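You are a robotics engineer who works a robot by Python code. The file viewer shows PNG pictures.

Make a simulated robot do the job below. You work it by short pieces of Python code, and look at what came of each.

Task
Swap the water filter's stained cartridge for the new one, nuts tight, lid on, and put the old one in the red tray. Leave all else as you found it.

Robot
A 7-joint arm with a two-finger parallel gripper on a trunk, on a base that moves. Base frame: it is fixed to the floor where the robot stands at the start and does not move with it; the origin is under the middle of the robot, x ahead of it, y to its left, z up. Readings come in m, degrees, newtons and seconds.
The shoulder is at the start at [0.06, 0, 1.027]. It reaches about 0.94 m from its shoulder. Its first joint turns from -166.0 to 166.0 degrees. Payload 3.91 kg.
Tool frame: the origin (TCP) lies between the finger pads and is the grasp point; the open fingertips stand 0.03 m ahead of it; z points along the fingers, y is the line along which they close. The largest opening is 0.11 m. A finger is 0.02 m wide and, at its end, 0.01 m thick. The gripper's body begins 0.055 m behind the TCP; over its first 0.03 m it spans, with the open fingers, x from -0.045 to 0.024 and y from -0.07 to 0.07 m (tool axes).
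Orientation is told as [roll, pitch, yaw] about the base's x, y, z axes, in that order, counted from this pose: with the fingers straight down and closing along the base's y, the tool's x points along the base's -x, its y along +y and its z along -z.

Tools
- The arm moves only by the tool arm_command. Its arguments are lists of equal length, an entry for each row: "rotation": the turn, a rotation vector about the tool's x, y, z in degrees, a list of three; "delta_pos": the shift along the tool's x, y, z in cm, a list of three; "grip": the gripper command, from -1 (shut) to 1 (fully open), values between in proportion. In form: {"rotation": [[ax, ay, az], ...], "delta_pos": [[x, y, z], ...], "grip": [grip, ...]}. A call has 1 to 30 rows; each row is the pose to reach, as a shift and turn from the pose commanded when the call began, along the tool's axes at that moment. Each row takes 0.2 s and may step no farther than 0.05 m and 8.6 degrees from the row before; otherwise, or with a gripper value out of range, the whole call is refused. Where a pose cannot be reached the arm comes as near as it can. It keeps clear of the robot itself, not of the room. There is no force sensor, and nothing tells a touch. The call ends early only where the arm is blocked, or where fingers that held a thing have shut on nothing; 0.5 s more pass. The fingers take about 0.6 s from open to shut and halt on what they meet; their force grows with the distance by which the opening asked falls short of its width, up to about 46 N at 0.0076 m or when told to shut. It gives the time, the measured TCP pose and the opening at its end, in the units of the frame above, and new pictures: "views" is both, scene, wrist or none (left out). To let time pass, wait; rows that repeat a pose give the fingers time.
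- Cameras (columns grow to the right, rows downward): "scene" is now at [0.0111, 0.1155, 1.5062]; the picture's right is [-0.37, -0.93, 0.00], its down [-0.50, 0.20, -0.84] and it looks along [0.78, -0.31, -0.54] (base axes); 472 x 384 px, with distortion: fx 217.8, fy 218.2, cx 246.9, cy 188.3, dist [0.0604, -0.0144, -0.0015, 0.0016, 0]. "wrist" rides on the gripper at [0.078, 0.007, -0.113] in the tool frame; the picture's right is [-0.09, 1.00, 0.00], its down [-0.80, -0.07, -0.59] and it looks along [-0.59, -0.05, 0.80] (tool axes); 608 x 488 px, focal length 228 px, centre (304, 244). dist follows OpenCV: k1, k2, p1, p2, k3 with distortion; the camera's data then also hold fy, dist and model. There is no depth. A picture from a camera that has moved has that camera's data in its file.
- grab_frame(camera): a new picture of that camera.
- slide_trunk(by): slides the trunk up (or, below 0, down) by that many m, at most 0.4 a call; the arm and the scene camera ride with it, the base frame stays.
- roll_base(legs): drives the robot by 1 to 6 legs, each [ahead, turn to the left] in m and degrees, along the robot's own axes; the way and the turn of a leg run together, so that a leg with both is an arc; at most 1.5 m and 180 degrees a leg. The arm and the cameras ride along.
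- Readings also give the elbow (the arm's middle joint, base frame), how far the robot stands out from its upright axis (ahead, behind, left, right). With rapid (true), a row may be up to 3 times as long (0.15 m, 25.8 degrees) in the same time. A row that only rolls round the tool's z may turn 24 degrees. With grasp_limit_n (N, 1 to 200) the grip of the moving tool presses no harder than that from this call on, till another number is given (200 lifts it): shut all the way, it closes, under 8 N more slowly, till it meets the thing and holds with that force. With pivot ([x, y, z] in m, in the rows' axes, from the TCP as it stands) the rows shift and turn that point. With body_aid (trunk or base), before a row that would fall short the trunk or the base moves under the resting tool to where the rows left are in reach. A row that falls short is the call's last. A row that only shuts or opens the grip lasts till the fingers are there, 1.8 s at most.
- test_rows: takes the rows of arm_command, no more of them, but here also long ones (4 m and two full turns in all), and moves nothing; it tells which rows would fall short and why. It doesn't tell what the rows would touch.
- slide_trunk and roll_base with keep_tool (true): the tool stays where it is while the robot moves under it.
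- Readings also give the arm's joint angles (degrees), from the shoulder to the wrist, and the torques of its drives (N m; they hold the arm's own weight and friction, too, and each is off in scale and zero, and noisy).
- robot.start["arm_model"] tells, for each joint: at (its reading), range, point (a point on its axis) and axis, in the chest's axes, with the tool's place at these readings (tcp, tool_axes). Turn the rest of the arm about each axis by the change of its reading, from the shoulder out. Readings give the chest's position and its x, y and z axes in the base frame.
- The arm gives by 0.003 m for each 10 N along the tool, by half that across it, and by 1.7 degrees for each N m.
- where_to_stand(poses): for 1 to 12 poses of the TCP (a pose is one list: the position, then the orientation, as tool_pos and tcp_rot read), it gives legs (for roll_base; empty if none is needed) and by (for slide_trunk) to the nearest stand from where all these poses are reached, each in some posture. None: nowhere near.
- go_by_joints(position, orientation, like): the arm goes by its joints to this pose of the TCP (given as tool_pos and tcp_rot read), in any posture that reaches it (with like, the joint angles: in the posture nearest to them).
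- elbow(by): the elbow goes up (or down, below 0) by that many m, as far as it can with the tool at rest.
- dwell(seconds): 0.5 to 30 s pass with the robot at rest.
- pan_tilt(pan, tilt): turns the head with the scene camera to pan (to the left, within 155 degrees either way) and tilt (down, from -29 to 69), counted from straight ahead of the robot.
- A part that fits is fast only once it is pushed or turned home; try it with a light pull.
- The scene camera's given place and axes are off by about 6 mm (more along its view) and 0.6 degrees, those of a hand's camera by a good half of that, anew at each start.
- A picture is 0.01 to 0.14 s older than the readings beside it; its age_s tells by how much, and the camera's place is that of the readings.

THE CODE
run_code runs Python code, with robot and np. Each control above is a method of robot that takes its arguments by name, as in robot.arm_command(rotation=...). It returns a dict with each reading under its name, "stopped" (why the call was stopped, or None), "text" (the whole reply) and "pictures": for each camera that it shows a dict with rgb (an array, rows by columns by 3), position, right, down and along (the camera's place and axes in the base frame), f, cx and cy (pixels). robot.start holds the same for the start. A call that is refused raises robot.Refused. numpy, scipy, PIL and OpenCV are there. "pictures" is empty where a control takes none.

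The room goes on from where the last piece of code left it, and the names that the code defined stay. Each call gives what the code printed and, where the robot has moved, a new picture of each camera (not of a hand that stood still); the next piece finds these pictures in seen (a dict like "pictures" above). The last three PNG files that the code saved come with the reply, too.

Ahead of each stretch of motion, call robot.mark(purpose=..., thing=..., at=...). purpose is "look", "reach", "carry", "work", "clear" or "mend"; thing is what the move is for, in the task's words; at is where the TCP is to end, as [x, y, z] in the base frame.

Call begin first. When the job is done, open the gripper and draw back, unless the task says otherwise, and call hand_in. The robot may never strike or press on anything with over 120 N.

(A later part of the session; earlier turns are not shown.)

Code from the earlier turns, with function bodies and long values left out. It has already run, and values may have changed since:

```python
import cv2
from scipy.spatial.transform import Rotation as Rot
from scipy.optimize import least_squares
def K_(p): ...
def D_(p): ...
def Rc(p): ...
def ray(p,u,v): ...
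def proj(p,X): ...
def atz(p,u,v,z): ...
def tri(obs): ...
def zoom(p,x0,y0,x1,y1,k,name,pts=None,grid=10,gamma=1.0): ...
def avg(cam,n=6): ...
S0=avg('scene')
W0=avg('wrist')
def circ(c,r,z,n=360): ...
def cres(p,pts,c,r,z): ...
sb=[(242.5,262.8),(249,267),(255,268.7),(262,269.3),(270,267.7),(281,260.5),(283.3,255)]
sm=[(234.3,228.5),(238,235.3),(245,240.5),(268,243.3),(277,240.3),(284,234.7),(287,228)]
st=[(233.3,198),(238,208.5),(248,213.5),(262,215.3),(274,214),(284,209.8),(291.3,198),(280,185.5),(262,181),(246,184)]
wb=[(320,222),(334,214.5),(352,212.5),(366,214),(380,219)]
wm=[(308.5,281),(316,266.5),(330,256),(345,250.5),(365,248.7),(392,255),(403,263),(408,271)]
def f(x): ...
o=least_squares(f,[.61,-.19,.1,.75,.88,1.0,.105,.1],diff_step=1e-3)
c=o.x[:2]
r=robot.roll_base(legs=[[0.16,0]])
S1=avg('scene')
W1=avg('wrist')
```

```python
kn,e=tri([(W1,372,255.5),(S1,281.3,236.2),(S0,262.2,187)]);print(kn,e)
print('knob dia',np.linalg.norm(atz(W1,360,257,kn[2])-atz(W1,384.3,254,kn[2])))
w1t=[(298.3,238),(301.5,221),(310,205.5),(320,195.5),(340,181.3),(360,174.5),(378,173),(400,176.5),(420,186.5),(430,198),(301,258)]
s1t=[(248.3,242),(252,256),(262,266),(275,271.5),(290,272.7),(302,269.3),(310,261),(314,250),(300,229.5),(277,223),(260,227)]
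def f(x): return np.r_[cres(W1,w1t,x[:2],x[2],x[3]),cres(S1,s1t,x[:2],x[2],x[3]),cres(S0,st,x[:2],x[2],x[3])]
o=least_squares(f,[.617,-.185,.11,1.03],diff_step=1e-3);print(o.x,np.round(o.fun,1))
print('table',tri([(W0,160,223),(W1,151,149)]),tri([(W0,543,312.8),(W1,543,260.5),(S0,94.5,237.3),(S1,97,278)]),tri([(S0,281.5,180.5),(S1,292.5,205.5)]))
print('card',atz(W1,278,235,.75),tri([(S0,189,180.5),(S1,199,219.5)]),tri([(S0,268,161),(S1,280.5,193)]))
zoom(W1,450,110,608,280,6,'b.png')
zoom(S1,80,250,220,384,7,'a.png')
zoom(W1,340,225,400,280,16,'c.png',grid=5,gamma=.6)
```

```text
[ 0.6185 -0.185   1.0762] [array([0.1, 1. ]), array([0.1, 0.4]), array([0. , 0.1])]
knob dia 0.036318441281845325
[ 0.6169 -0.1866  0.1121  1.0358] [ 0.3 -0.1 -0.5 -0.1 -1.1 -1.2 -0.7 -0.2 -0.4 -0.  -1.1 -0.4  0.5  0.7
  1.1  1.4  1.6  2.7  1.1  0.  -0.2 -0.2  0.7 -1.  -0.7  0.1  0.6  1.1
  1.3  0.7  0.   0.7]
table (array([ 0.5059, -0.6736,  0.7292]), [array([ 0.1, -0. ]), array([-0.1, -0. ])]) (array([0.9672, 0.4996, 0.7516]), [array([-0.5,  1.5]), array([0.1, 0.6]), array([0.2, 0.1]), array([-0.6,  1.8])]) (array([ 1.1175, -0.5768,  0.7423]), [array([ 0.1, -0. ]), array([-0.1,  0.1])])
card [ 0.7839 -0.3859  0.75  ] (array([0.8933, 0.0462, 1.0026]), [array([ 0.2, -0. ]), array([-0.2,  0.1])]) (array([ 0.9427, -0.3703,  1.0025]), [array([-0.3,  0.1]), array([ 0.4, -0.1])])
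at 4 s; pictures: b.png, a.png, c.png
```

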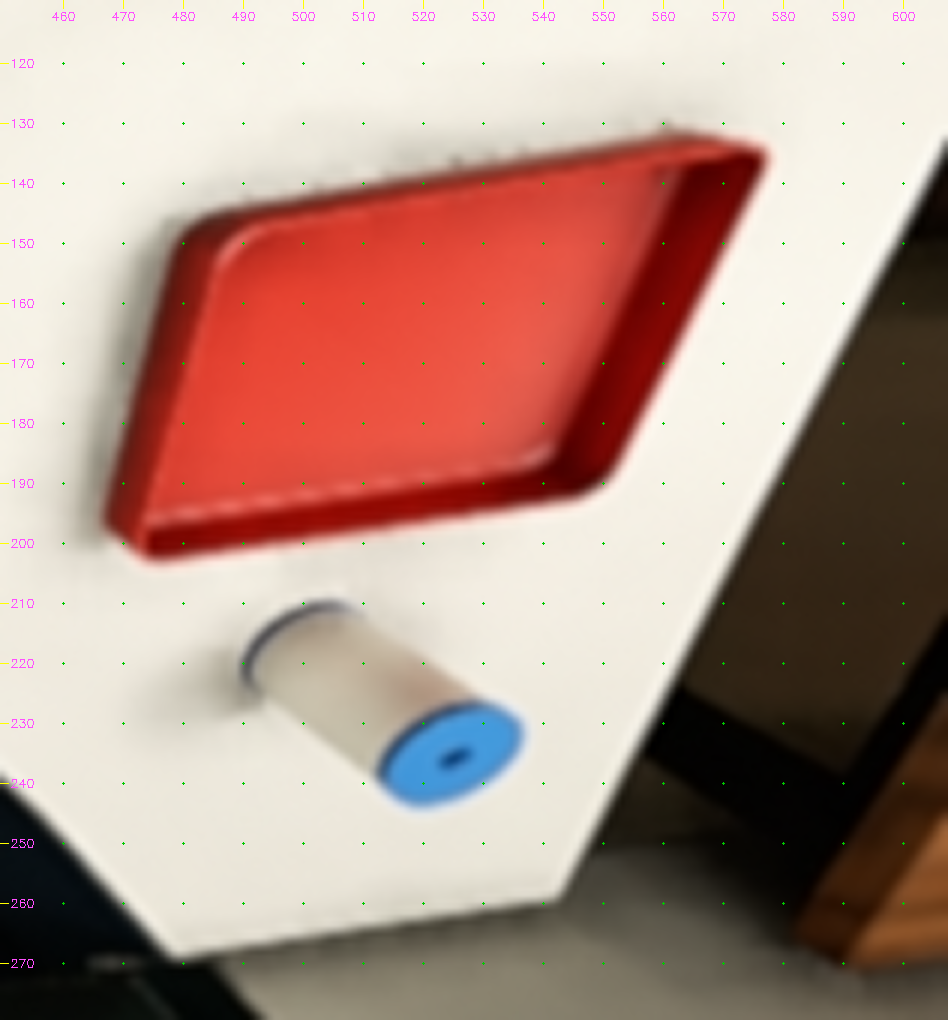

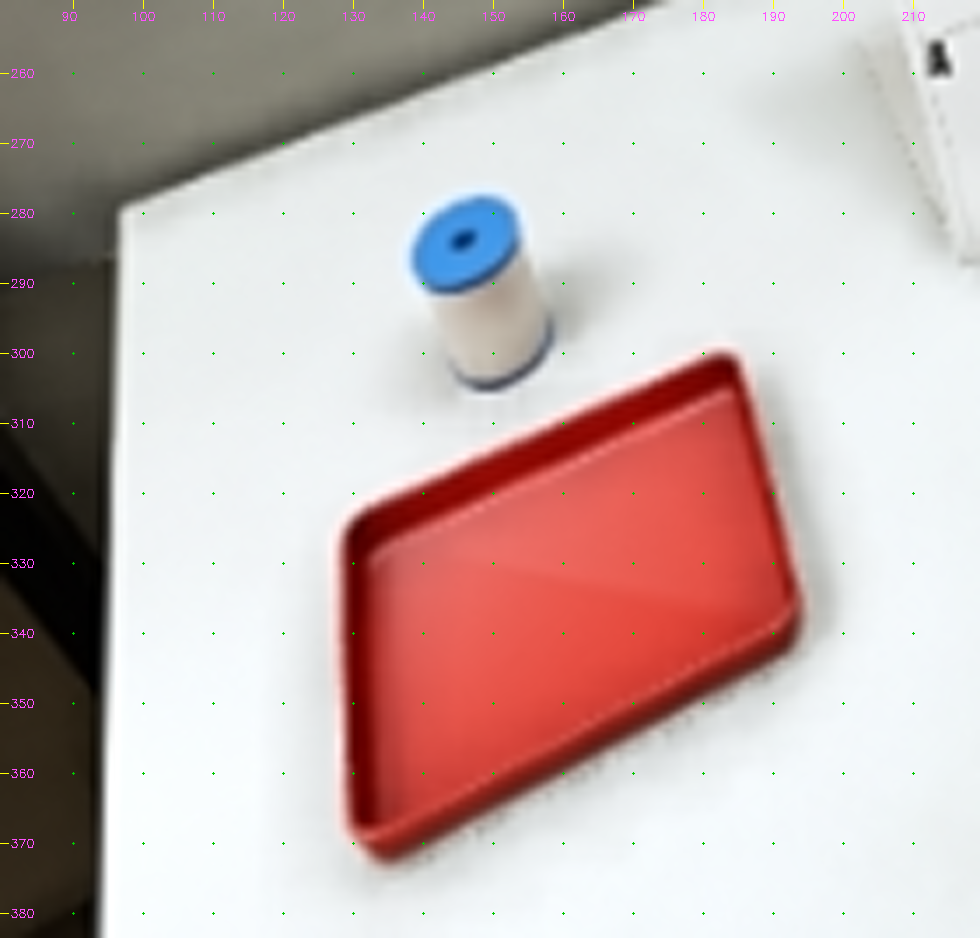

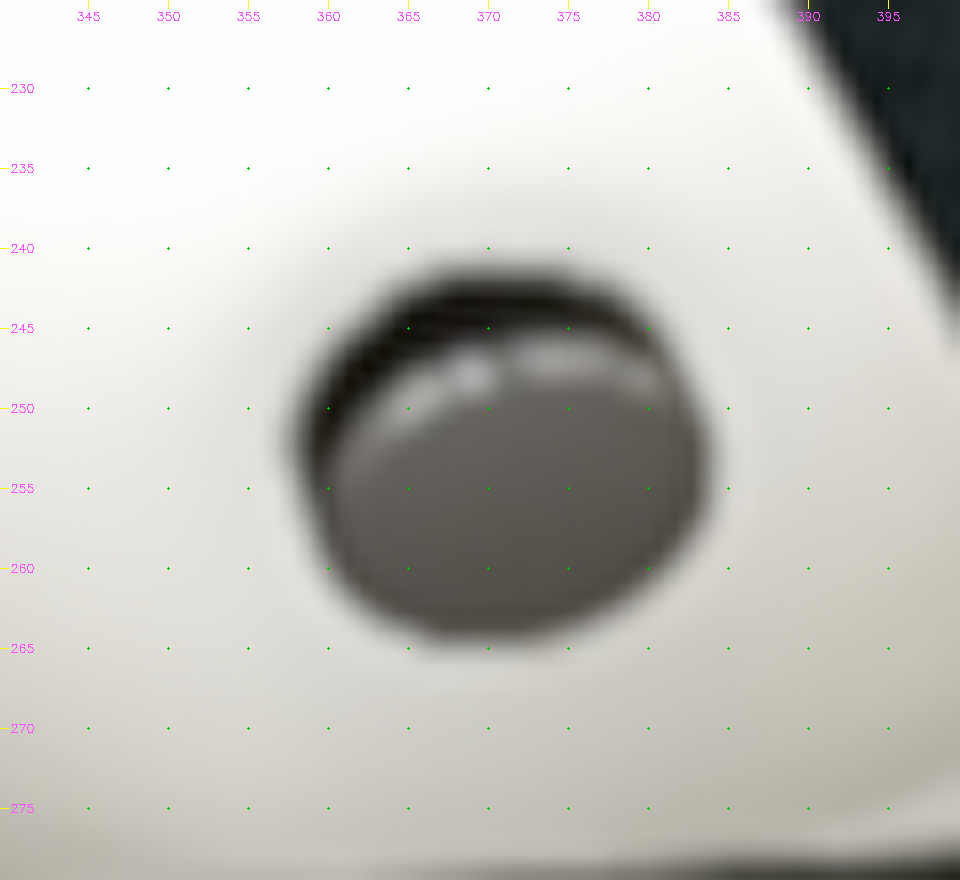

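```python
R0=np.diag([-1.,1,-1])
def Rof(rpy): return Rot.from_euler('xyz',rpy,degrees=True).as_matrix()@R0
ST={}
def sync(r):
    ST['p']=np.array(r['tool_pos'],float);ST['rpy']=np.array(r['tcp_rot'],float)
sync(r);ST['w']=0.11
LOG=[]
def g_(w): return float(np.clip(w/0.055-1,-1,1))
def rows_of(poses):
    Rs=Rof(ST['rpy']);rot=[];dp=[];g=[];prev=np.zeros(3)
    for p,rpy,w in poses:
        rv=Rot.from_matrix(Rs.T@Rof(rpy)).as_rotvec(degrees=True);n=np.linalg.norm(rv)
        if n>1e-6:
            alt=rv*(1-360/n)
            if np.linalg.norm(alt-prev)<np.linalg.norm(rv-prev): rv=alt
        prev=rv;rot.append(rv.tolist());dp.append((100*Rs.T@(np.array(p)-ST['p'])).tolist());g.append(g_(w))
    return dict(rotation=rot,delta_pos=dp,grip=g)
def brief(r): print('t',r['clock'],'stop',r['stopped'],'pos',r['tool_pos'],'rot',r['tcp_rot'],'w',r['width'],'err_mm',np.round(1000*(np.array(r['tool_pos'])-ST['p']),1),'\n  q',r['joint angles'],'tq',r['joint torques'],'elb',r['elbow'],'chest z',r['chest position'][2])
def run(poses,**kw):
    for i in range(0,len(poses),30):
        ch=poses[i:i+30];r=robot.arm_command(**rows_of(ch),**kw)
        ST['p']=np.array(ch[-1][0],float);ST['rpy']=np.array(ch[-1][1],float);ST['w']=ch[-1][2]
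        brief(r);LOG.append(r)
        if r['stopped']: print(r['text']);sync(r);break
    return r
def path(pts,yaw=None,w=None,step=0.04,rad=0.04,astep=8,rp=None,ywin=(0,1),wwin=(0,1),nmin=2):
    P=[ST['p']]+[np.array(p,float) for p in pts];C=[P[0]]
    for i in range(1,len(P)-1):
        a,b,c=P[i-1:i+2];la,lc=np.linalg.norm(a-b),np.linalg.norm(c-b);k=min(rad,la*.5,lc*.5)
        A=b+(a-b)/la*k;B=b+(c-b)/lc*k
        C+=[(1-t)**2*A+2*t*(1-t)*b+t*t*B for t in np.linspace(0,1,12)]
    C=np.array(C+[P[-1]]);s=np.r_[0,np.cumsum(np.linalg.norm(np.diff(C,axis=0),axis=1)+1e-9)]
    r0=ST['rpy'].copy();r1=r0.copy()
    if yaw is not None:r1[2]=yaw
    if rp is not None:r1[:2]=rp
    w0=ST['w'];w1=w0 if w is None else w
    n=nmin
    while True:
        v=np.minimum(1,np.minimum((np.arange(n)+1)/3,(n-np.arange(n))/4));u=np.cumsum(v)/v.sum()
        du=v.max()/v.sum()
        if du*s[-1]<=step and du*np.linalg.norm(r1-r0)/(ywin[1]-ywin[0])<=astep:break
        n+=1
    f=lambda t,W:float(np.clip((t-W[0])/(W[1]-W[0]),0,1))
    return [(np.array([np.interp(t*s[-1],s,C[:,j]) for j in range(3)]),r0+(r1-r0)*f(t,ywin),w0+(w1-w0)*f(t,wwin)) for t in u]
def hold(w,n=1,after=None):
    p,rpy=(ST['p'],ST['rpy']) if after is None else after[-1][:2]
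    return [(p.copy(),rpy.copy(),w)]*n
def test(poses): print(robot.test_rows(**rows_of(poses))['text'])
test([(np.array(p),[0,0,0],.07) for p in [[.618,-.185,1.135],[.618,-.185,1.085],[.618,-.185,1.16],[.63,-.47,1.15],[.63,-.47,.80],[.63,-.47,1.15],[.618,-.185,1.2],[.55,.04,1.15],[.55,.04,.78],[.55,.04,1.15],[.64,.25,.84],[.785,.285,.83]]])
robot.mark(purpose='reach',thing='lid of the water filter',at=[.618,-.185,1.135])
r=run(path([[.618,-.185,1.175],[.618,-.185,1.135]],w=.07,rp=[0,0]))
S2=avg('scene');W2=avg('wrist')
zoom(W2,230,110,380,260,7,'b.png',pts=proj(W2,circ(kn,.018,kn[2],24)),gamma=.7)
zoom(S2,230,160,350,290,8,'a.png')
```

```text
every row is in reach
t 5.8 stop None pos [0.617, -0.1838, 1.1356] rot [0.1, 0.1, -0.1] w 0.069 err_mm [-1.   1.2  0.6] 
  q [-23.0, 20.5, -58.3, 108.9, 19.9, 61.7, -43.4] tq [0.51, -13.38, -3.36, -8.1, 0.02, 0.14, -0.02] elb [0.3746, 0.0275, 1.4777] chest z 1.1267
at 6 s; pictures: scene, wrist, b.png, a.png
```

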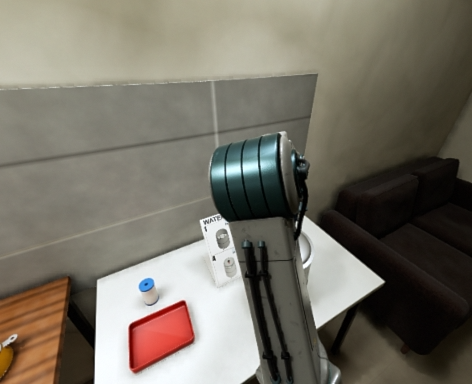

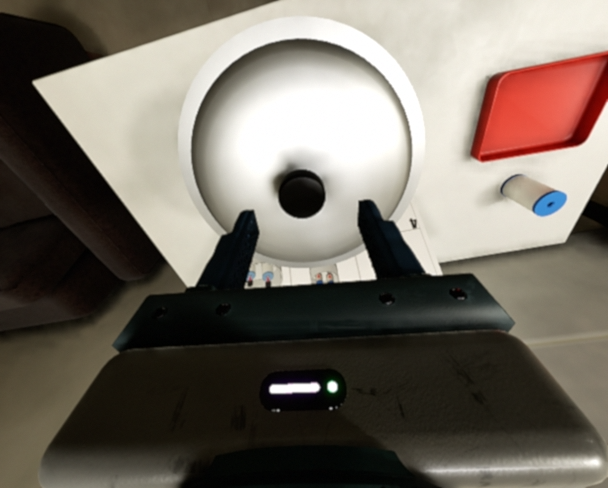

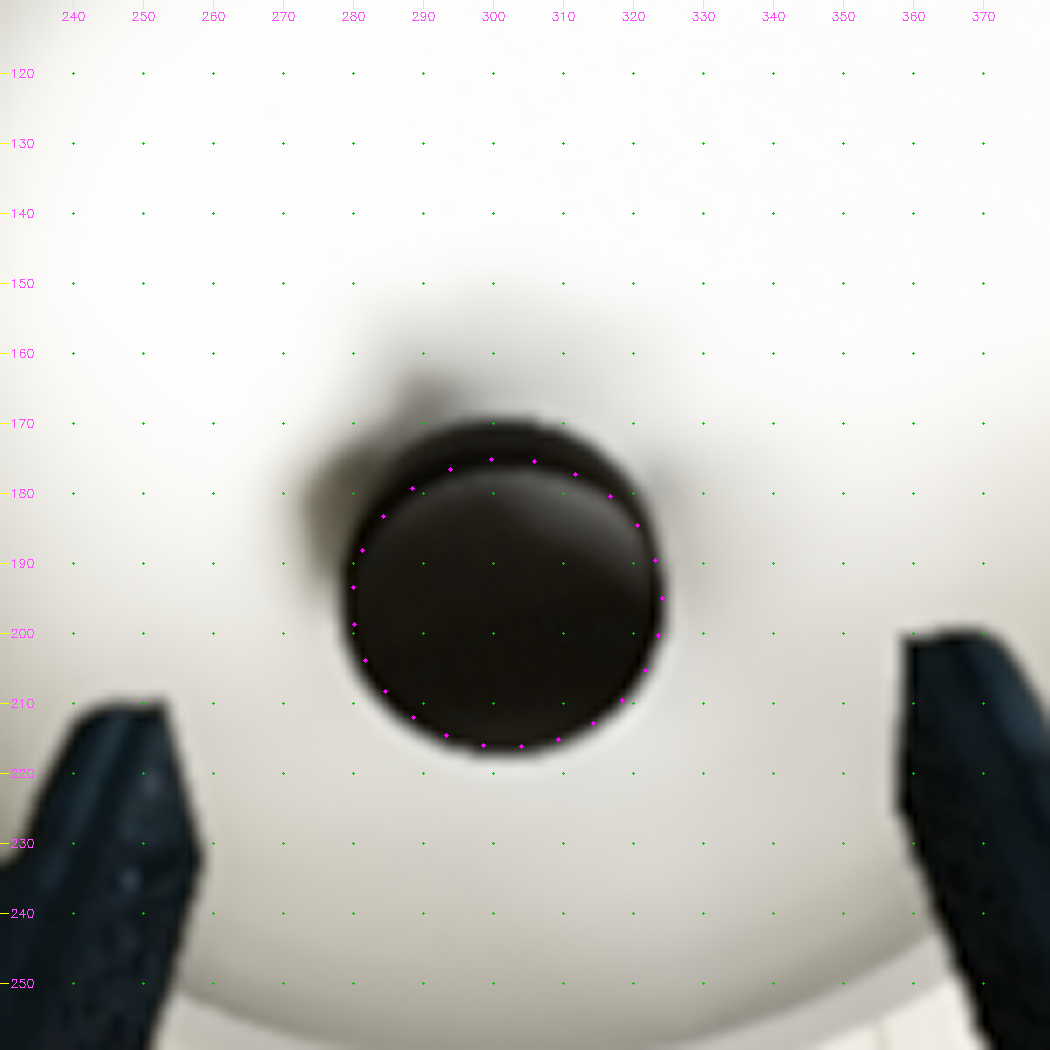

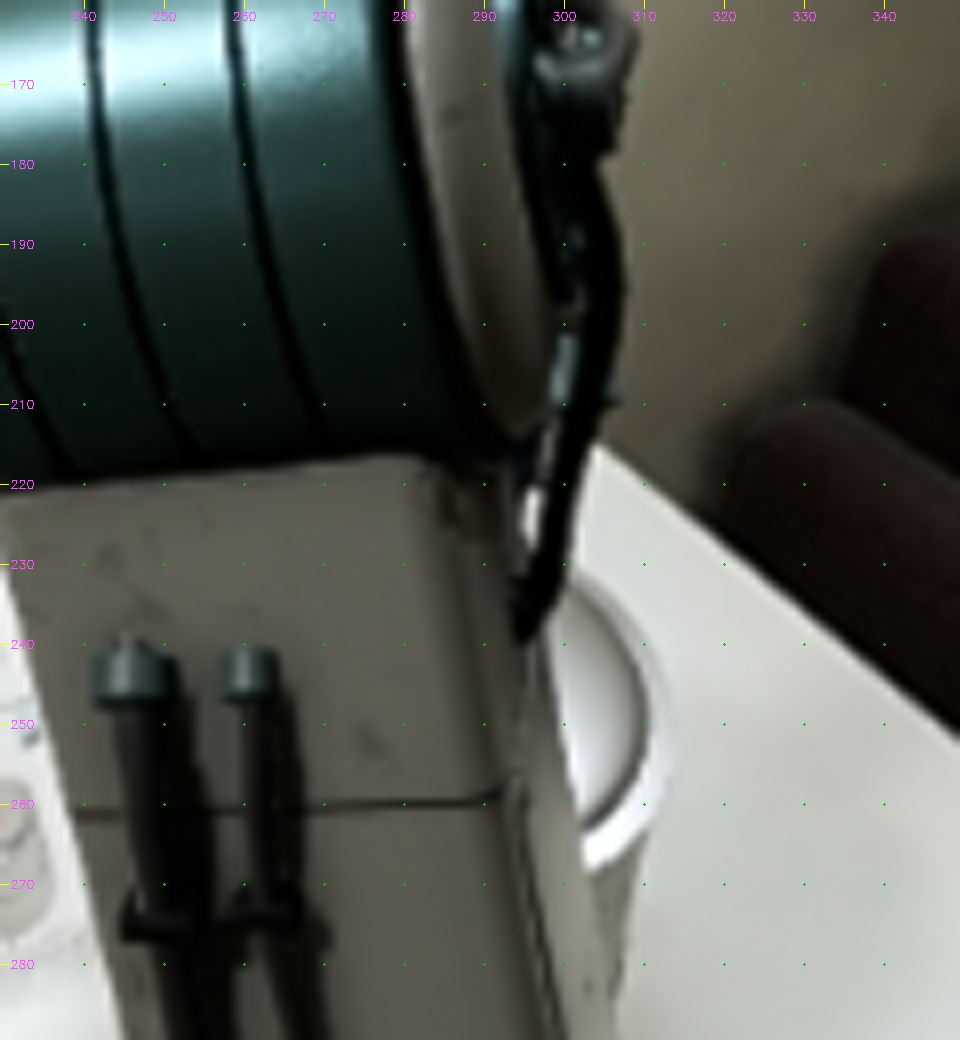

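```python
def tag(p,r):
    p['tp']=np.array(r['tool_pos'],float);p['tR']=Rof(r['tcp_rot']);p['w']=r['width'];return p
tag(W2,r);tag(W0,robot.start);tag(W1,dict(tool_pos=[0.4683,-0.2754,1.2316],tcp_rot=[0,.1,0],width=.11))
for W in (W0,W1,W2):
    print(W['tR'].T@(W['position']-W['tp']),(W['tR'].T@Rc(W)).T.ravel())
def tips(W): return np.array([W['tp']+W['tR']@[x,y*W['w']/2,z] for y in (-1,1) for x in (.01,-.01) for z in (.03,0)])
print(proj(W2,tips(W2)),proj(W1,tips(W1)))
zoom(W2,200,180,430,300,6,'a.png',pts=proj(W2,tips(W2)),gamma=.5)
zoom(W1,190,180,440,300,6,'b.png',pts=proj(W1,tips(W1)),gamma=.5)
zoom(W2,160,0,450,295,4,'c.png',pts=proj(W2,circ([.6169,-.1866],.1121,1.0358,48)),grid=20,gamma=1.5)
```

```text
[ 0.0791  0.0043 -0.1141] [-0.0877  0.9961 -0.0004 -0.8    -0.0706 -0.5959 -0.5936 -0.052   0.8032]
[ 0.08    0.0064 -0.1131] [-0.0865  0.9963  0.0005 -0.8005 -0.0692 -0.5954 -0.5931 -0.052   0.8034]
[ 0.0777  0.0072 -0.1129] [-0.0895  0.9961 -0.0015 -0.8004 -0.0728 -0.5949 -0.5927 -0.052   0.8038]
[[252.1652 203.6443]
 [242.8459 226.9768]
 [258.2199 228.1133]
 [250.6711 253.6097]
 [353.1976 195.2327]
 [362.4445 217.6445]
 [352.1422 220.8352]
 [360.4331 245.7365]] [[225.2533 208.3765]
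 [211.223  232.1419]
 [233.0039 232.1611]
 [221.37   257.903 ]
 [384.9522 195.7572]
 [399.9522 218.2269]
 [381.5433 221.2654]
 [394.7076 246.1931]]
at 6 s; pictures: a.png, b.png, c.png
```

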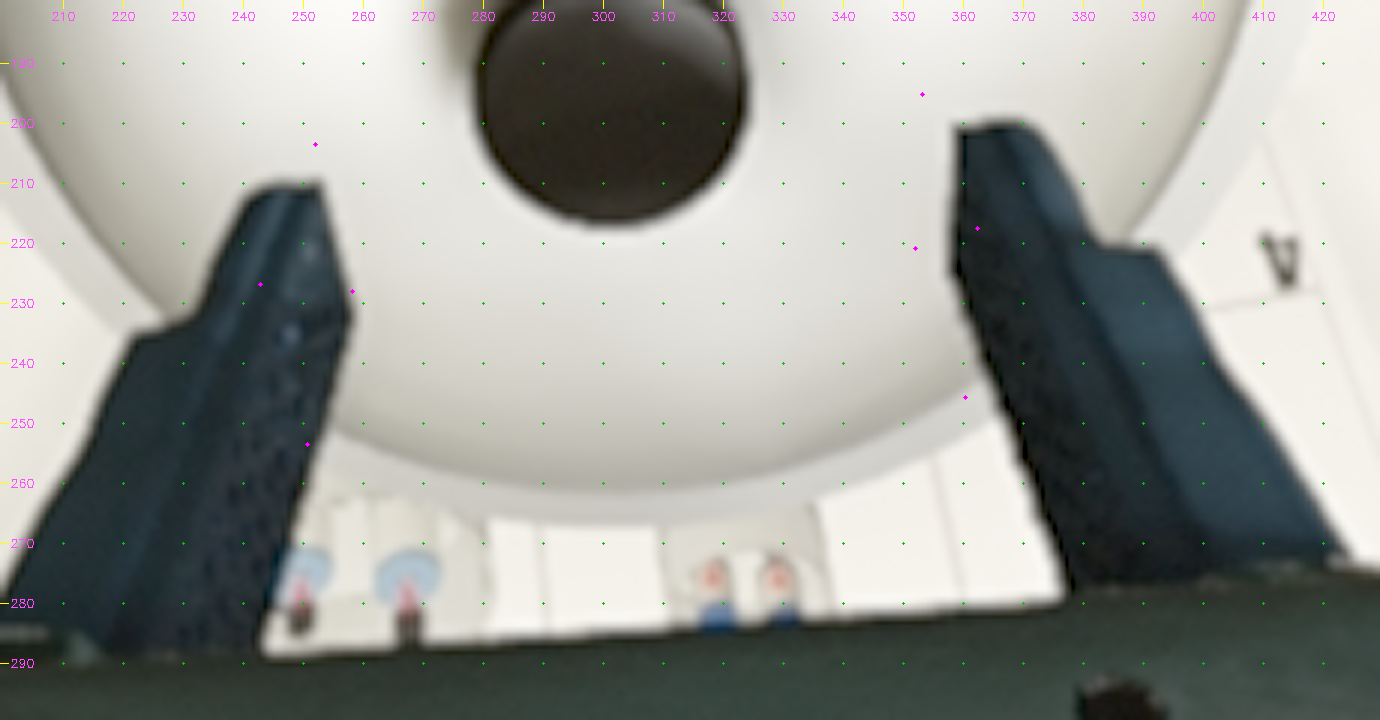

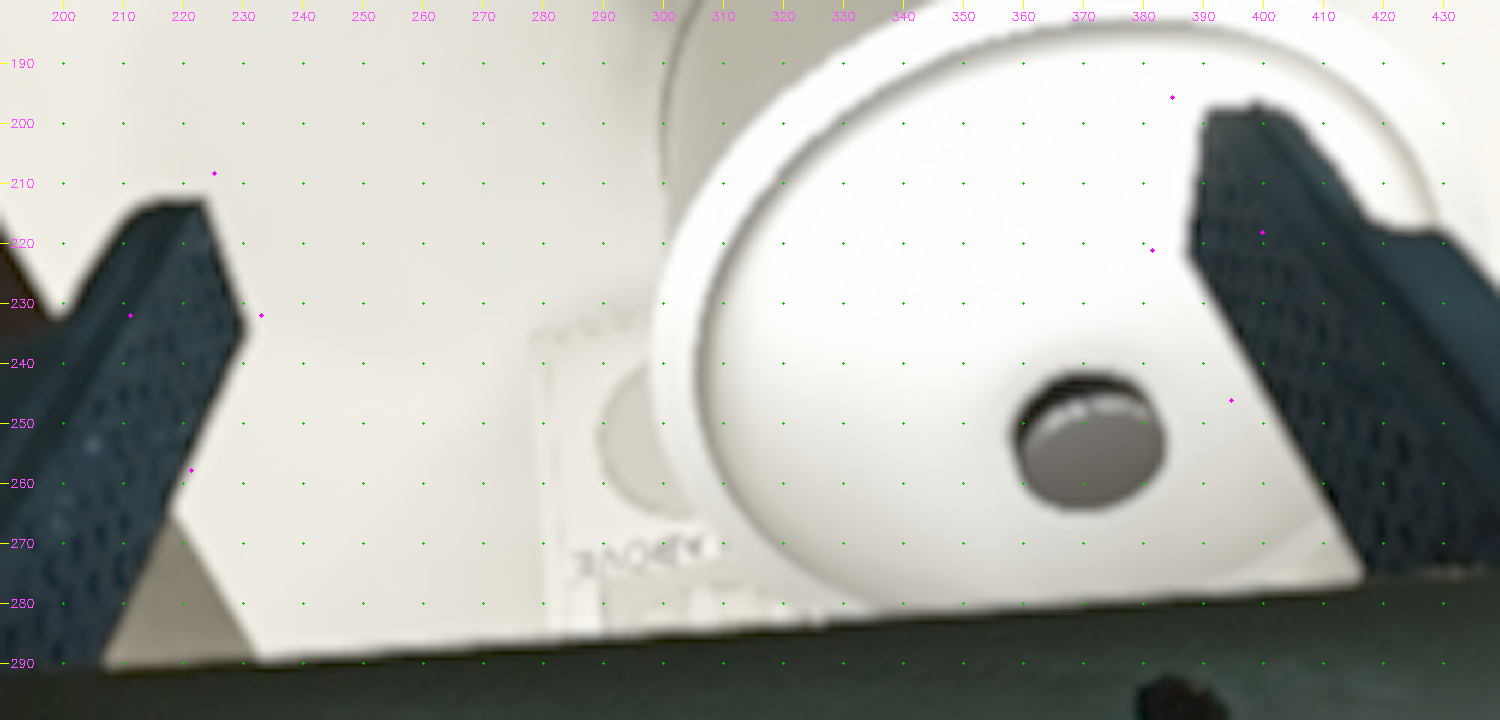

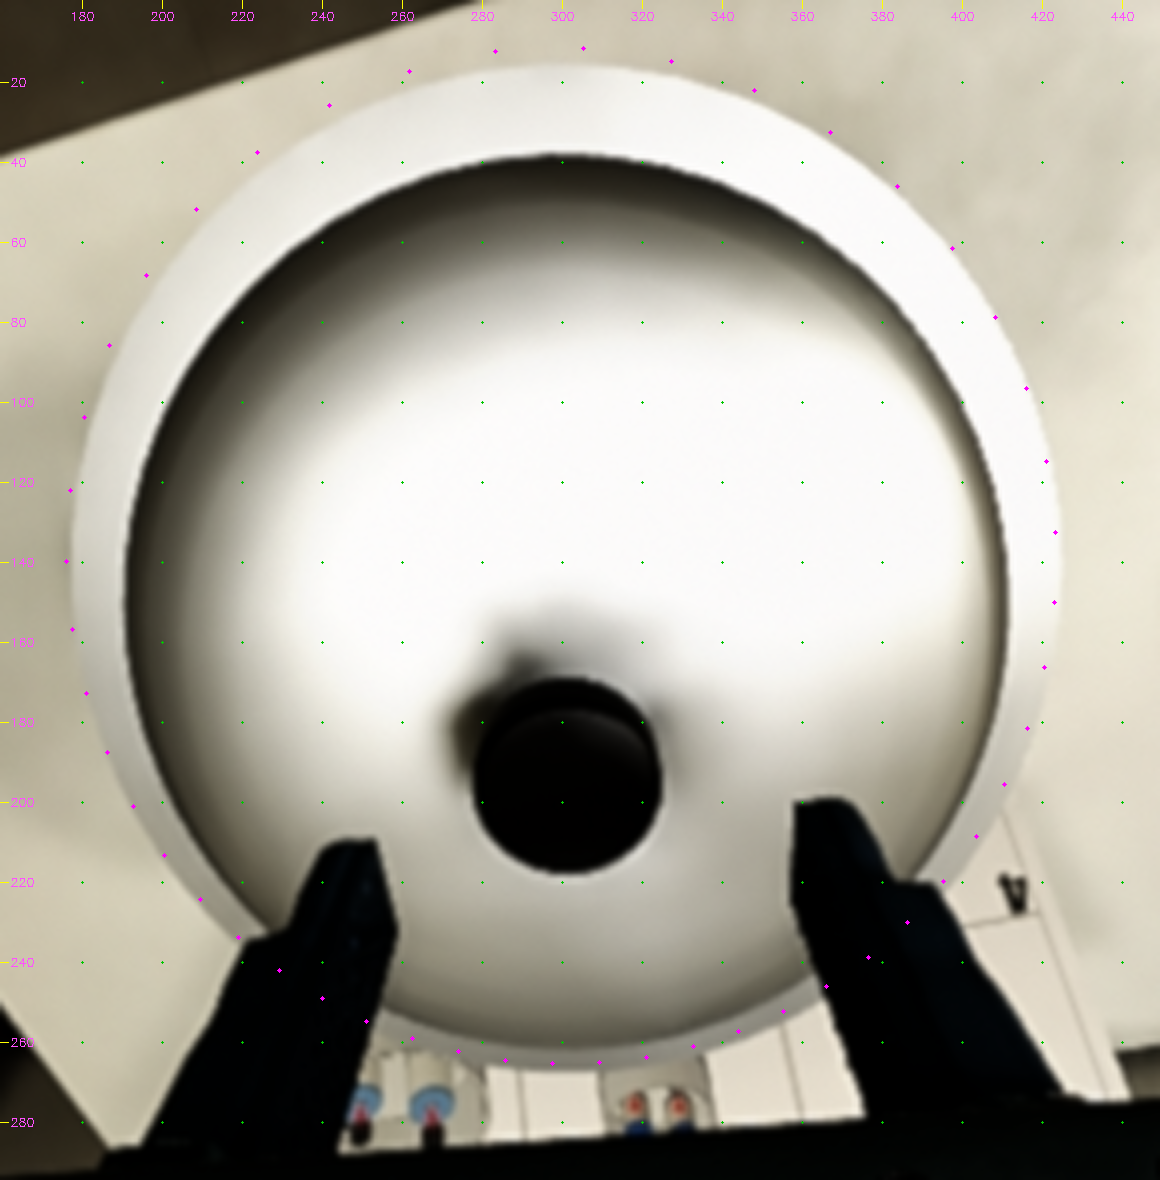

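```python
CR0=Rot.from_matrix([W['tR'].T@Rc(W) for W in (W0,W1,W2)]).mean().as_matrix()
CP0=np.array([.078,.007,-.113])
fo=[(.11,[(223.7,212.5),(231,234.5),(390.2,197.3),(387,222)]),(.0695,[(253.2,209.6),(258.5,232),(358.3,200.3),(357.5,224.5)])]
def f(x):
    p=dict(position=CP0+x[:3],right=CR0[:,0],down=CR0[:,1],along=CR0[:,2],f=228.4,cx=303.5,cy=243.5)
    return np.concatenate([(proj(p,[[a*x[3],b*w/2,.03] for b in (-1,1) for a in (1,-1)])-np.array(o)).ravel() for w,o in fo])
o=least_squares(f,[0,0,0,.01]);print(o.x,o.fun)
DC=o.x[:3].copy()
def cal(W):
    q=dict(W);Rt=Rc(W)@CR0.T
    q['tR']=Rt;q['tp']=W['position']-Rt@CP0
    q['position']=W['position']+Rt@DC;q['cx']=303.5;q['cy']=243.5;return q
from scipy.ndimage import map_coordinates,gaussian_filter1d
def edgepts(p,c,r,z,n=72,win=4,chan=None,sign=0,thr=4,sel=None):
    im=np.asarray(p['rgb'],float);g=im.mean(2) if chan is None else chan(im)
    P=proj(p,circ(c,r,z,n));T=np.roll(P,-1,0)-np.roll(P,1,0);N=np.stack([T[:,1],-T[:,0]],1);N/=np.linalg.norm(N,axis=1)[:,None]
    if np.mean(np.sum(N*(P-P.mean(0)),1))<0:N=-N
    out=[];s=np.arange(-win,win+.01,.1)
    for a,nn in zip(P,N):
        if not(2<a[0]<g.shape[1]-3 and 2<a[1]<g.shape[0]-3) or (sel and not sel(*a)):continue
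        v=map_coordinates(g,[a[1]+s*nn[1],a[0]+s*nn[0]],order=1,mode='nearest');d=gaussian_filter1d(v,6,order=1,mode='nearest')*10
        d=np.abs(d) if sign==0 else sign*d;i=d.argmax()
        if d[i]>thr and 3<i<len(s)-4: out.append(a+s[i]*nn)
    return np.array(out)
def rres(p,pts,c,r,z):
    X=np.array([atz(p,u,v,z) for u,v in pts]);d=np.linalg.norm(X-p['position'],axis=1)
    return (np.linalg.norm(X[:,:2]-np.array(c)[:2],axis=1)-r)/d*p['f']
def fitc(obs,x0,fixr=None,fixz=None):
    def un(x): return x[:2],(x[2] if fixr is None else fixr),(x[3] if fixz is None else fixz)
    o=least_squares(lambda x:np.concatenate([rres(p,pts,*un(x)) for p,pts in obs]),x0,loss='soft_l1',f_scale=.3,x_scale=.001)
    c,r_,z=un(o.x);print('  fit',c,round(r_,4),round(z,4),'medres',np.median(np.abs(o.fun)).round(2),len(o.fun));return np.r_[c,r_,z]
A,B=cal(W1),cal(W2)
x=fitc([(A,[(305.3,240),(311,219),(330,196.5),(378,182.3),(410,190.5),(425,206),(313,268)]),(B,[(190.6,150),(300,38),(411.3,150),(300,261.5),(220,77),(230,232)])],[.618,-.187,.1,1.03])
x=fitc([(p,edgepts(p,x[:2],x[2],x[3],win=2.5,sign=1,sel=lambda u,v:v<195 or (280<u<350 and v<275))) for p in (A,B)],x)
print(tri([(A,372,255.5),(B,301.3,197)]))
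for zz in (1.069,1.06,1.055,1.05,1.045): print(zz,proj(B,[[x[0]-.0185,x[1],zz],[x[0]+.0185,x[1],zz],[x[0],x[1]+.0185,zz],[x[0],x[1]-.0185,zz]]).ravel())
print('table',tri([(cal(W0),160,223),(A,151,149),(B,32.5,81)]),tri([(cal(W0),543,312.8),(A,542.5,259.5),(B,565,242)]))
zoom(S0,250,178,275,200,40,'a.png',grid=5,gamma=.6)
zoom(W2,490,160,590,255,10,'b.png',grid=10)
zoom(W2,20,60,70,110,14,'c.png',grid=10)
```

```text
[-0.0001 -0.0022  0.0075  0.0091] [-0.2973 -0.9281 -0.0849 -0.5041  0.1914  0.9304 -0.2331  0.3779 -0.0011
 -0.4086  0.2827 -0.0815  0.3824  0.4638 -0.266   0.0794]
  fit [ 0.6212 -0.1872] 0.1027 1.027 medres 0.57 13
  fit [ 0.6208 -0.1874] 0.1022 1.0289 medres 0.3 84
(array([ 0.6188, -0.1869,  1.0682]), [array([-0.3,  0.3]), array([ 0.5, -0.7])])
1.069 [299.2085 177.0856 303.5755 218.6274 324.123  197.1356 279.1459 200.9869]
1.06 [299.3433 173.0567 303.5418 213.5616 323.3173 192.5635 280.0169 196.3166]
1.055 [299.4136 170.9531 303.5241 210.8989 322.8952 190.1685 280.4734 193.8687]
1.05 [299.4811 168.9379 303.507  208.3366 322.4901 187.8692 280.9118 191.5178]
1.045 [299.5457 167.0058 303.4906 205.8692 322.1007 185.6601 281.3333 189.2581]
table (array([ 0.5042, -0.6697,  0.7292]), [array([0.1, 0.2]), array([-0.2, -0.7]), array([0.3, 0.6])]) (array([0.9726, 0.5075, 0.7353]), [array([-0.9, -0.3]), array([0.2, 0.4]), array([ 1. , -0.2])])
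at 6 s; pictures: a.png, b.png, c.png
```

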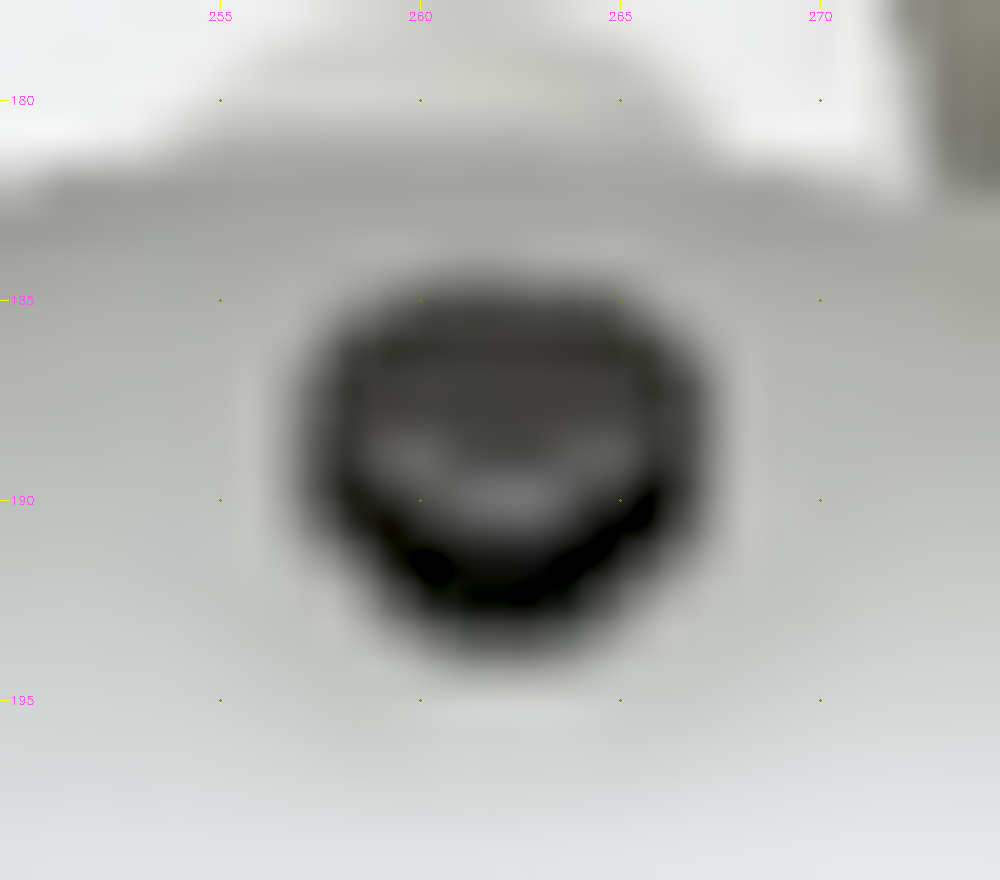

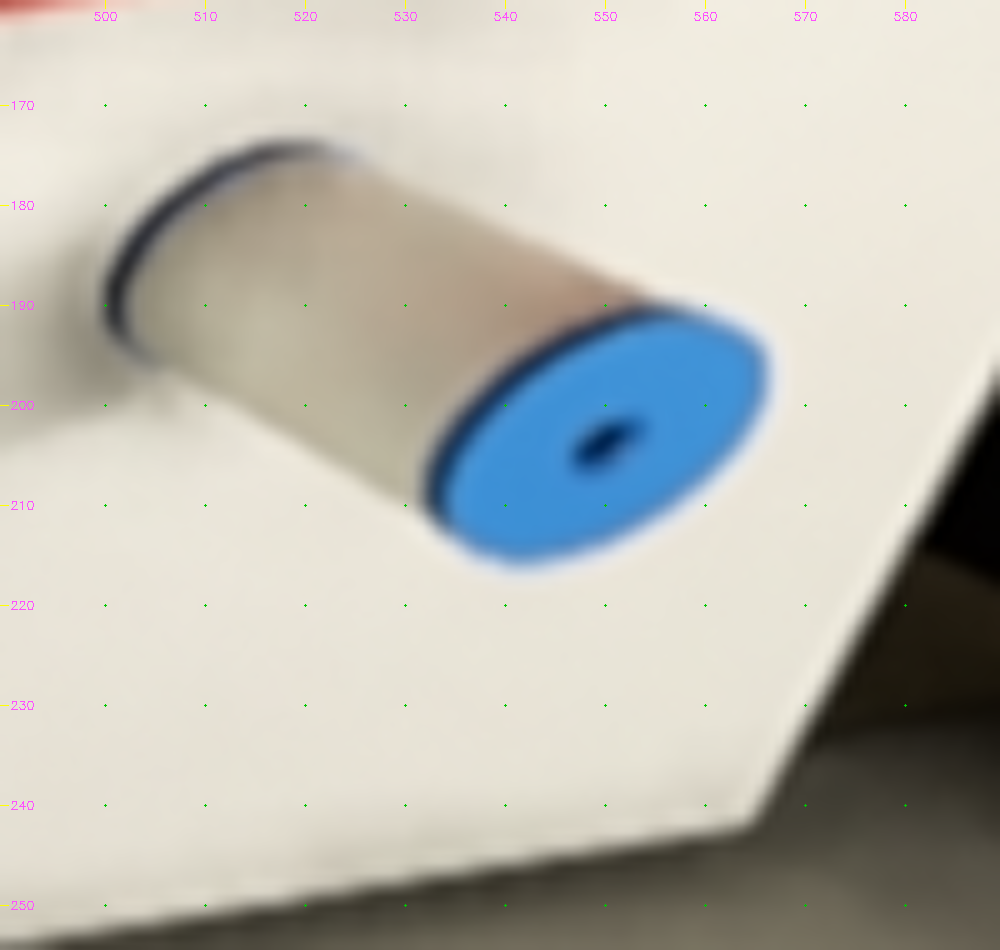

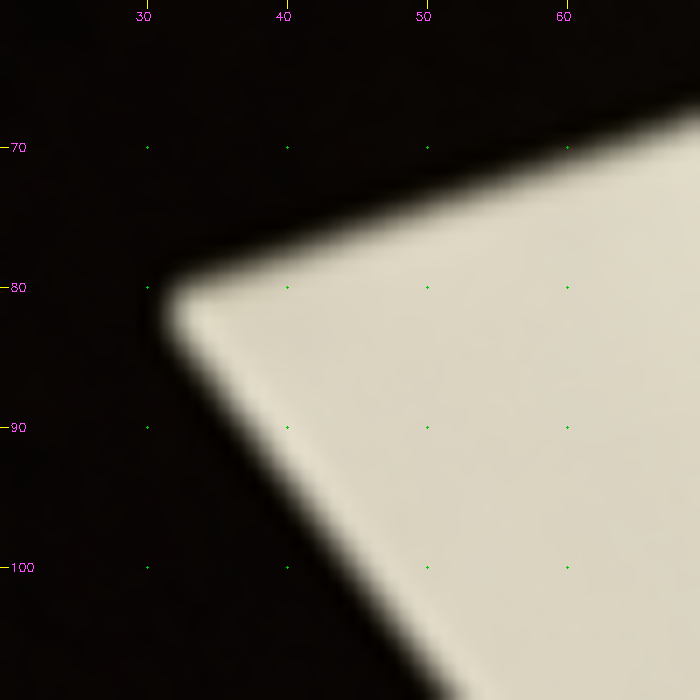

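```python
robot.mark(purpose='reach',thing='lid of the water filter',at=[.620,-.187,1.081])
ps=path([[.6205,-.188,1.081]],step=.02,w=.06)
r=run(ps+hold(0,1,ps),grasp_limit_n=40)
W3=cal(avg('wrist',3));print(W3['tp'])
LID_ON=ST['p'].copy()
```

```text
t 8.1 stop None pos [0.6197, -0.1876, 1.0808] rot [0.2, -0.1, -0.1] w 0.0389 err_mm [-0.8  0.4 -0.2] 
  q [-18.2, 25.1, -53.7, 112.8, 25.1, 54.4, -47.9] tq [0.89, -14.59, -3.96, -6.95, 0.03, 0.15, -0.05] elb [0.4035, 0.0302, 1.4654] chest z 1.1267
[ 0.6187 -0.1875  1.0804]
at 8 s; pictures: scene, wrist
```

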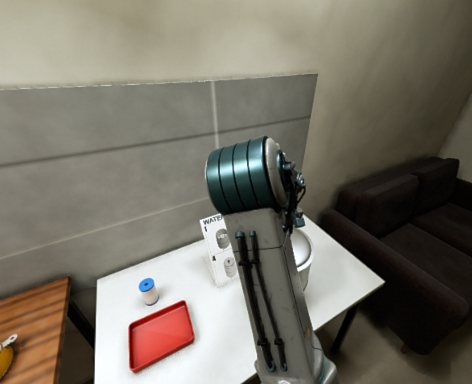

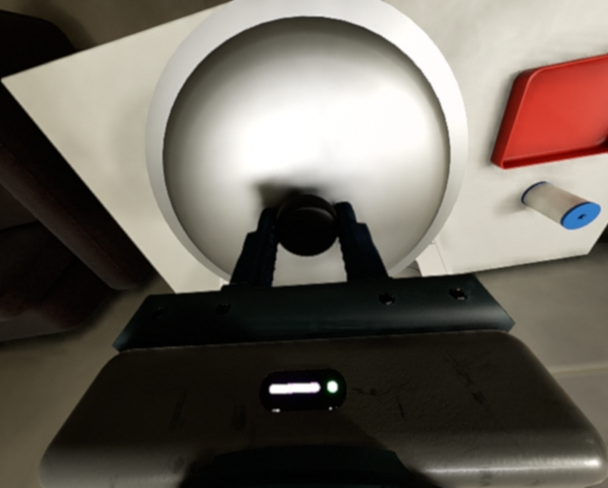

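```python
robot.mark(purpose='carry',thing='lid of the water filter',at=[.62,-.188,1.14])
r=run(path([[.6205,-.188,1.14]],step=.02))
W4=cal(avg('wrist',3));S4=avg('scene',3)
zoom(S4,260,190,340,330,7,'a.png')
```

```text
t 9.5 stop None pos [0.6212, -0.1875, 1.1403] rot [0.2, -0.1, -0.1] w 0.0389 err_mm [0.7 0.5 0.3] 
  q [-22.4, 20.9, -58.3, 107.7, 20.1, 62.4, -43.7] tq [0.0, -14.16, -3.98, -8.38, -0.01, 0.05, 0.0] elb [0.3761, 0.028, 1.475] chest z 1.1271
at 9 s; pictures: scene, wrist, a.png
```

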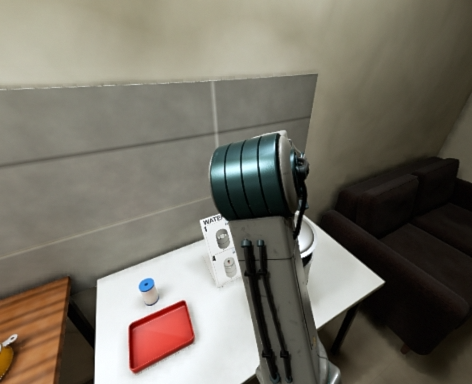

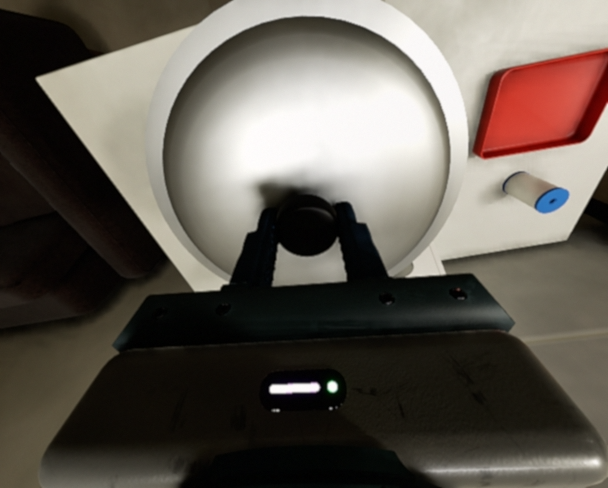

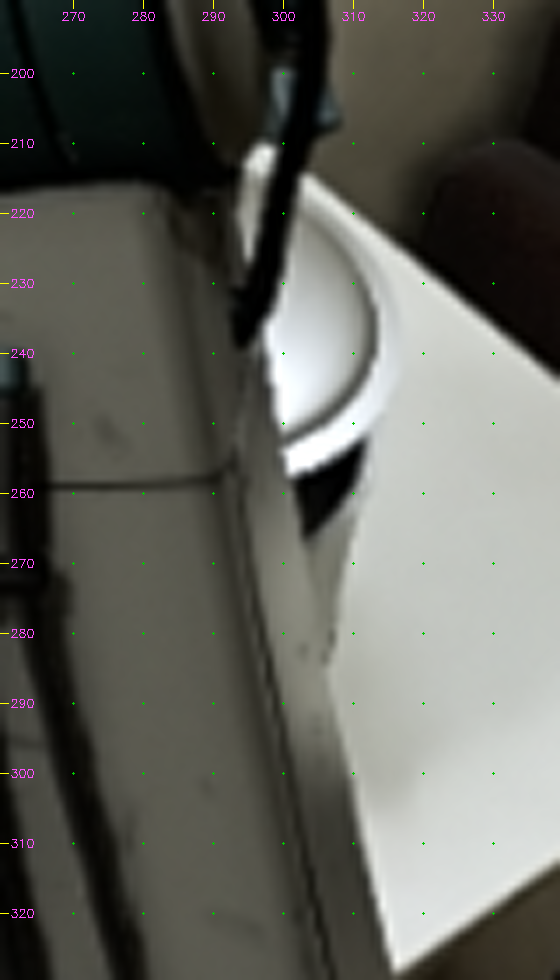

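```python
robot.mark(purpose='carry',thing='lid of the water filter',at=[.63,-.47,.80])
r=run(path([[.63,-.47,1.145],[.63,-.47,.845]],step=.04,rad=.05))
W5=cal(avg('wrist'));S5=avg('scene')
zoom(S5,190,190,390,340,6,'a.png')
zoom(W5,0,0,608,300,2.2,'b.png',grid=50,gamma=1.3)
```

```text
t 13.4 stop None pos [0.6285, -0.4692, 0.8447] rot [0.2, -0.1, -0.1] w 0.0389 err_mm [-1.5  0.8 -0.3] 
  q [28.5, 67.9, -36.7, 74.5, 44.7, 52.1, -75.5] tq [0.51, -29.25, -6.02, -5.87, 0.11, -0.04, -0.09] elb [0.5294, -0.1928, 1.2421] chest z 1.1273
at 13 s; pictures: scene, wrist, a.png, b.png
```

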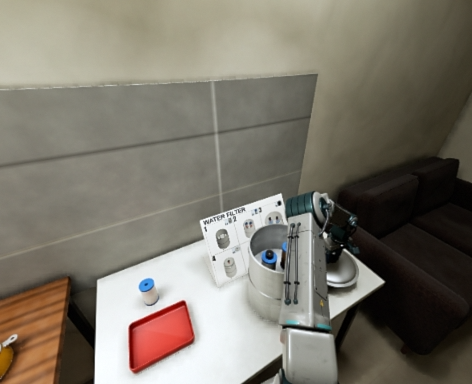

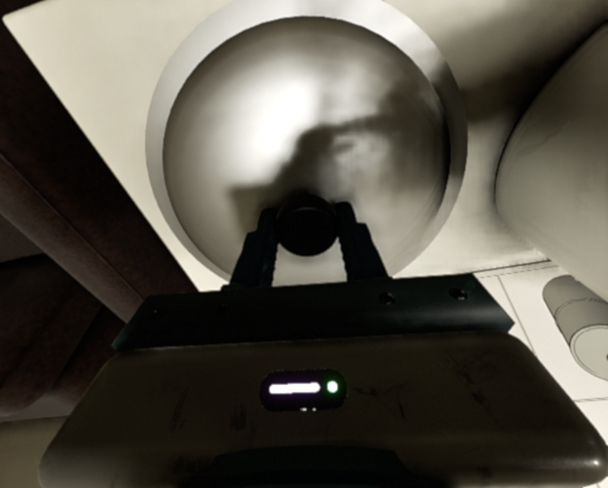

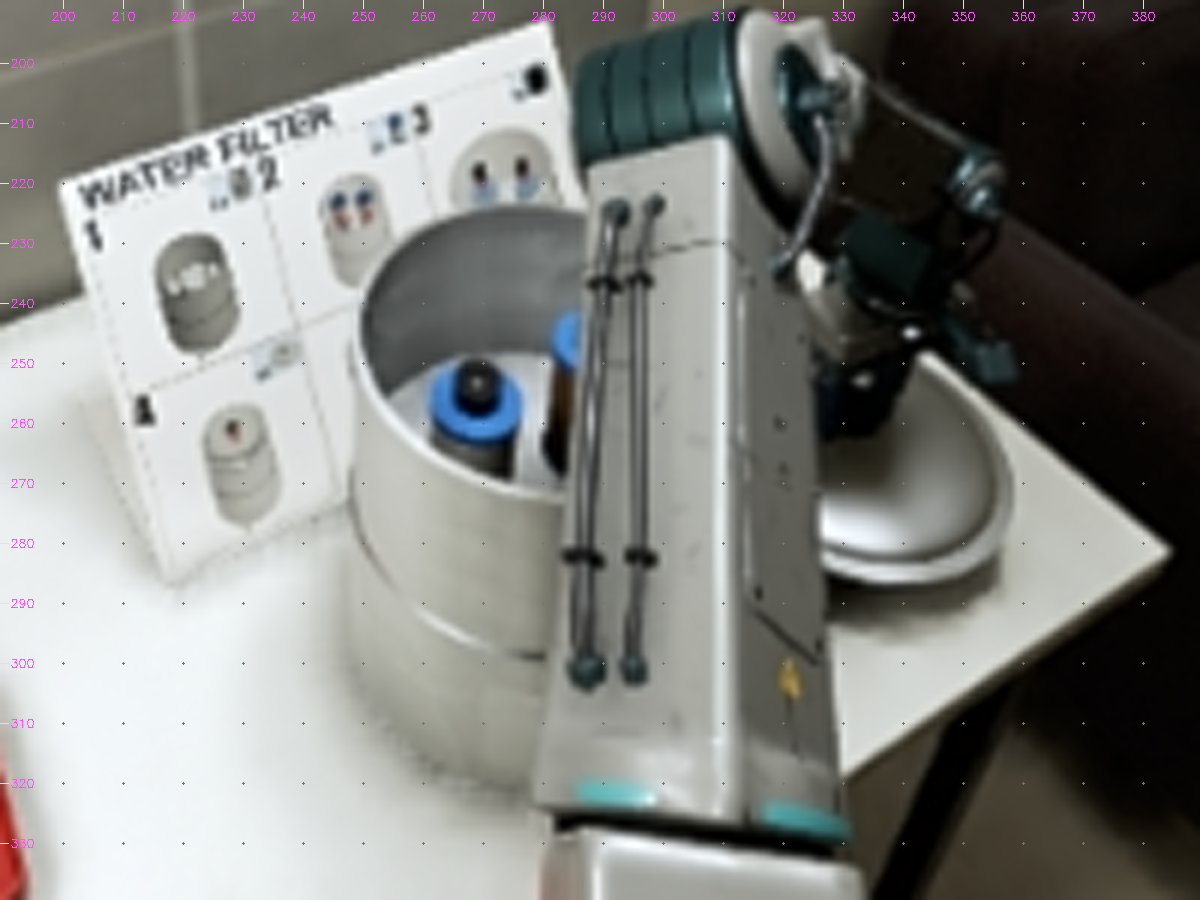

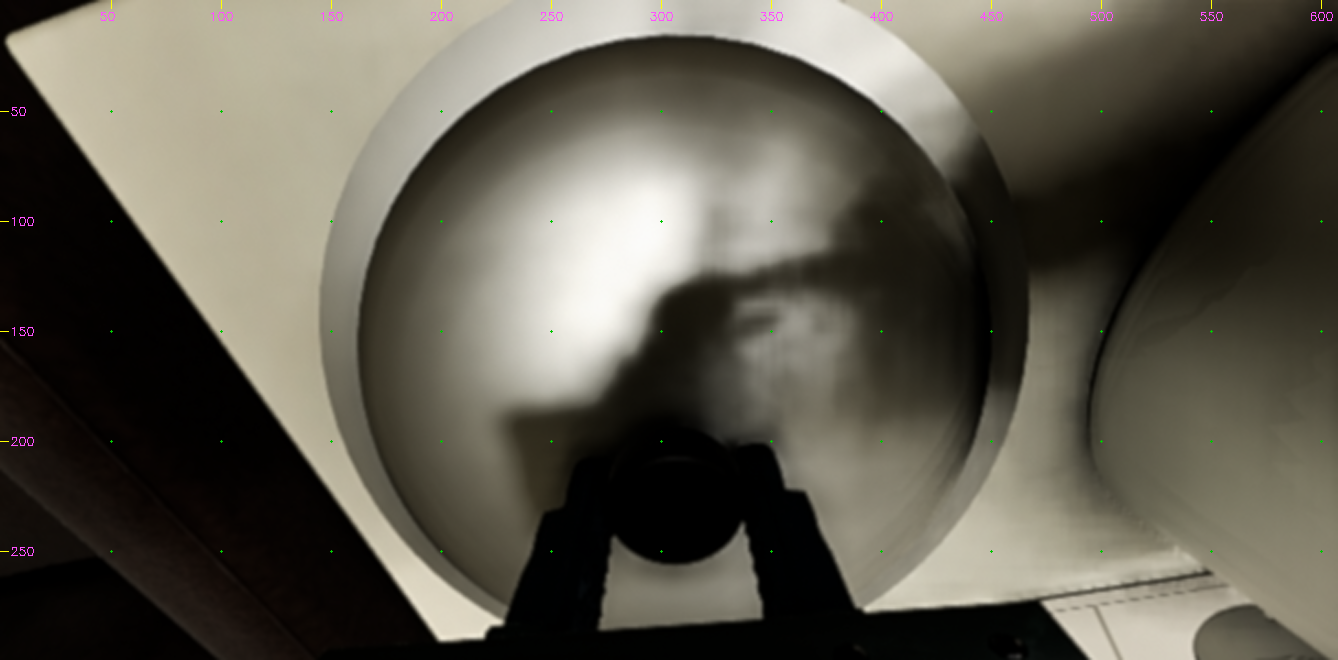

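```python
def linefit(p,a,b,win=4,n=30):
    g=np.asarray(p['rgb'],float).mean(2);a=np.array(a,float);b=np.array(b,float);t=(b-a)/np.linalg.norm(b-a);nn=np.array([t[1],-t[0]]);s=np.arange(-win,win+.01,.1);P=[]
    for k in np.linspace(0,1,n):
        c=a+(b-a)*k;v=map_coordinates(g,[c[1]+s*nn[1],c[0]+s*nn[0]],order=1,mode='nearest');d=np.abs(gaussian_filter1d(v,6,order=1));P.append(c+s[d.argmax()]*nn)
    vx,vy,x,y=cv2.fitLine(np.array(P,np.float32),cv2.DIST_HUBER,0,.01,.01).ravel()
    return np.cross([x,y,1],[x+vx,y+vy,1])
def corner(p,c,d1,d2,L=25):
    c=np.array(c,float);d1=np.array(d1)/np.linalg.norm(d1);d2=np.array(d2)/np.linalg.norm(d2)
    x=np.cross(linefit(p,c+7*d1,c+L*d1),linefit(p,c+7*d2,c+L*d2));return x[:2]/x[2]
obs=[(p,*corner(p,c,d1,d2)) for p,c,d1,d2 in [(cal(W0),(160,223),(1,-.2),(.7,1)),(A,(151,149),(1,-.26),(.6,1)),(B,(31,80.5),(1,-.33),(.75,1)),(W3,(1,78),(1,-.33),(.8,1)),(W4,(36,77),(1,-.33),(.75,1)),(W5,(1.5,17.5),(1,-.4),(.72,1))]]
print([o[1:] for o in obs]);print(tri(obs))
obs=[(cal(W0),525.8,305),(A,525.2,235.7),(B,550.3,203.8)];print(tri(obs))
zoom(S5,315,240,375,305,16,'a.png',pts=np.r_[proj(S5,circ([.629,-.469],.114,.793,48))],gamma=.8)
```

```text
[(np.float64(159.15505431800293), np.float64(223.8606464554152)), (np.float64(149.52105335329455), np.float64(148.17377967927646)), (np.float64(30.425271544545694), np.float64(80.90027865993709)), (np.float64(-1.0855166400712832), np.float64(78.81795508366251)), (np.float64(33.801871463480495), np.float64(77.40945760539529)), (np.float64(-0.7517614810508011), np.float64(16.62173356821649))]
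(array([ 0.5029, -0.6688,  0.7337]), [array([ 0.1, -0.2]), array([0.5, 0.1]), array([-0.1, -0.1]), array([-0.6,  0.2]), array([-0.4, -1.5]), array([-0.1,  3.9])])
(array([0.7863, 0.2898, 0.8337]), [array([-0.8, -0.4]), array([0.1, 0.6]), array([ 1.1, -0.6])])
at 13 s; pictures: a.png
```

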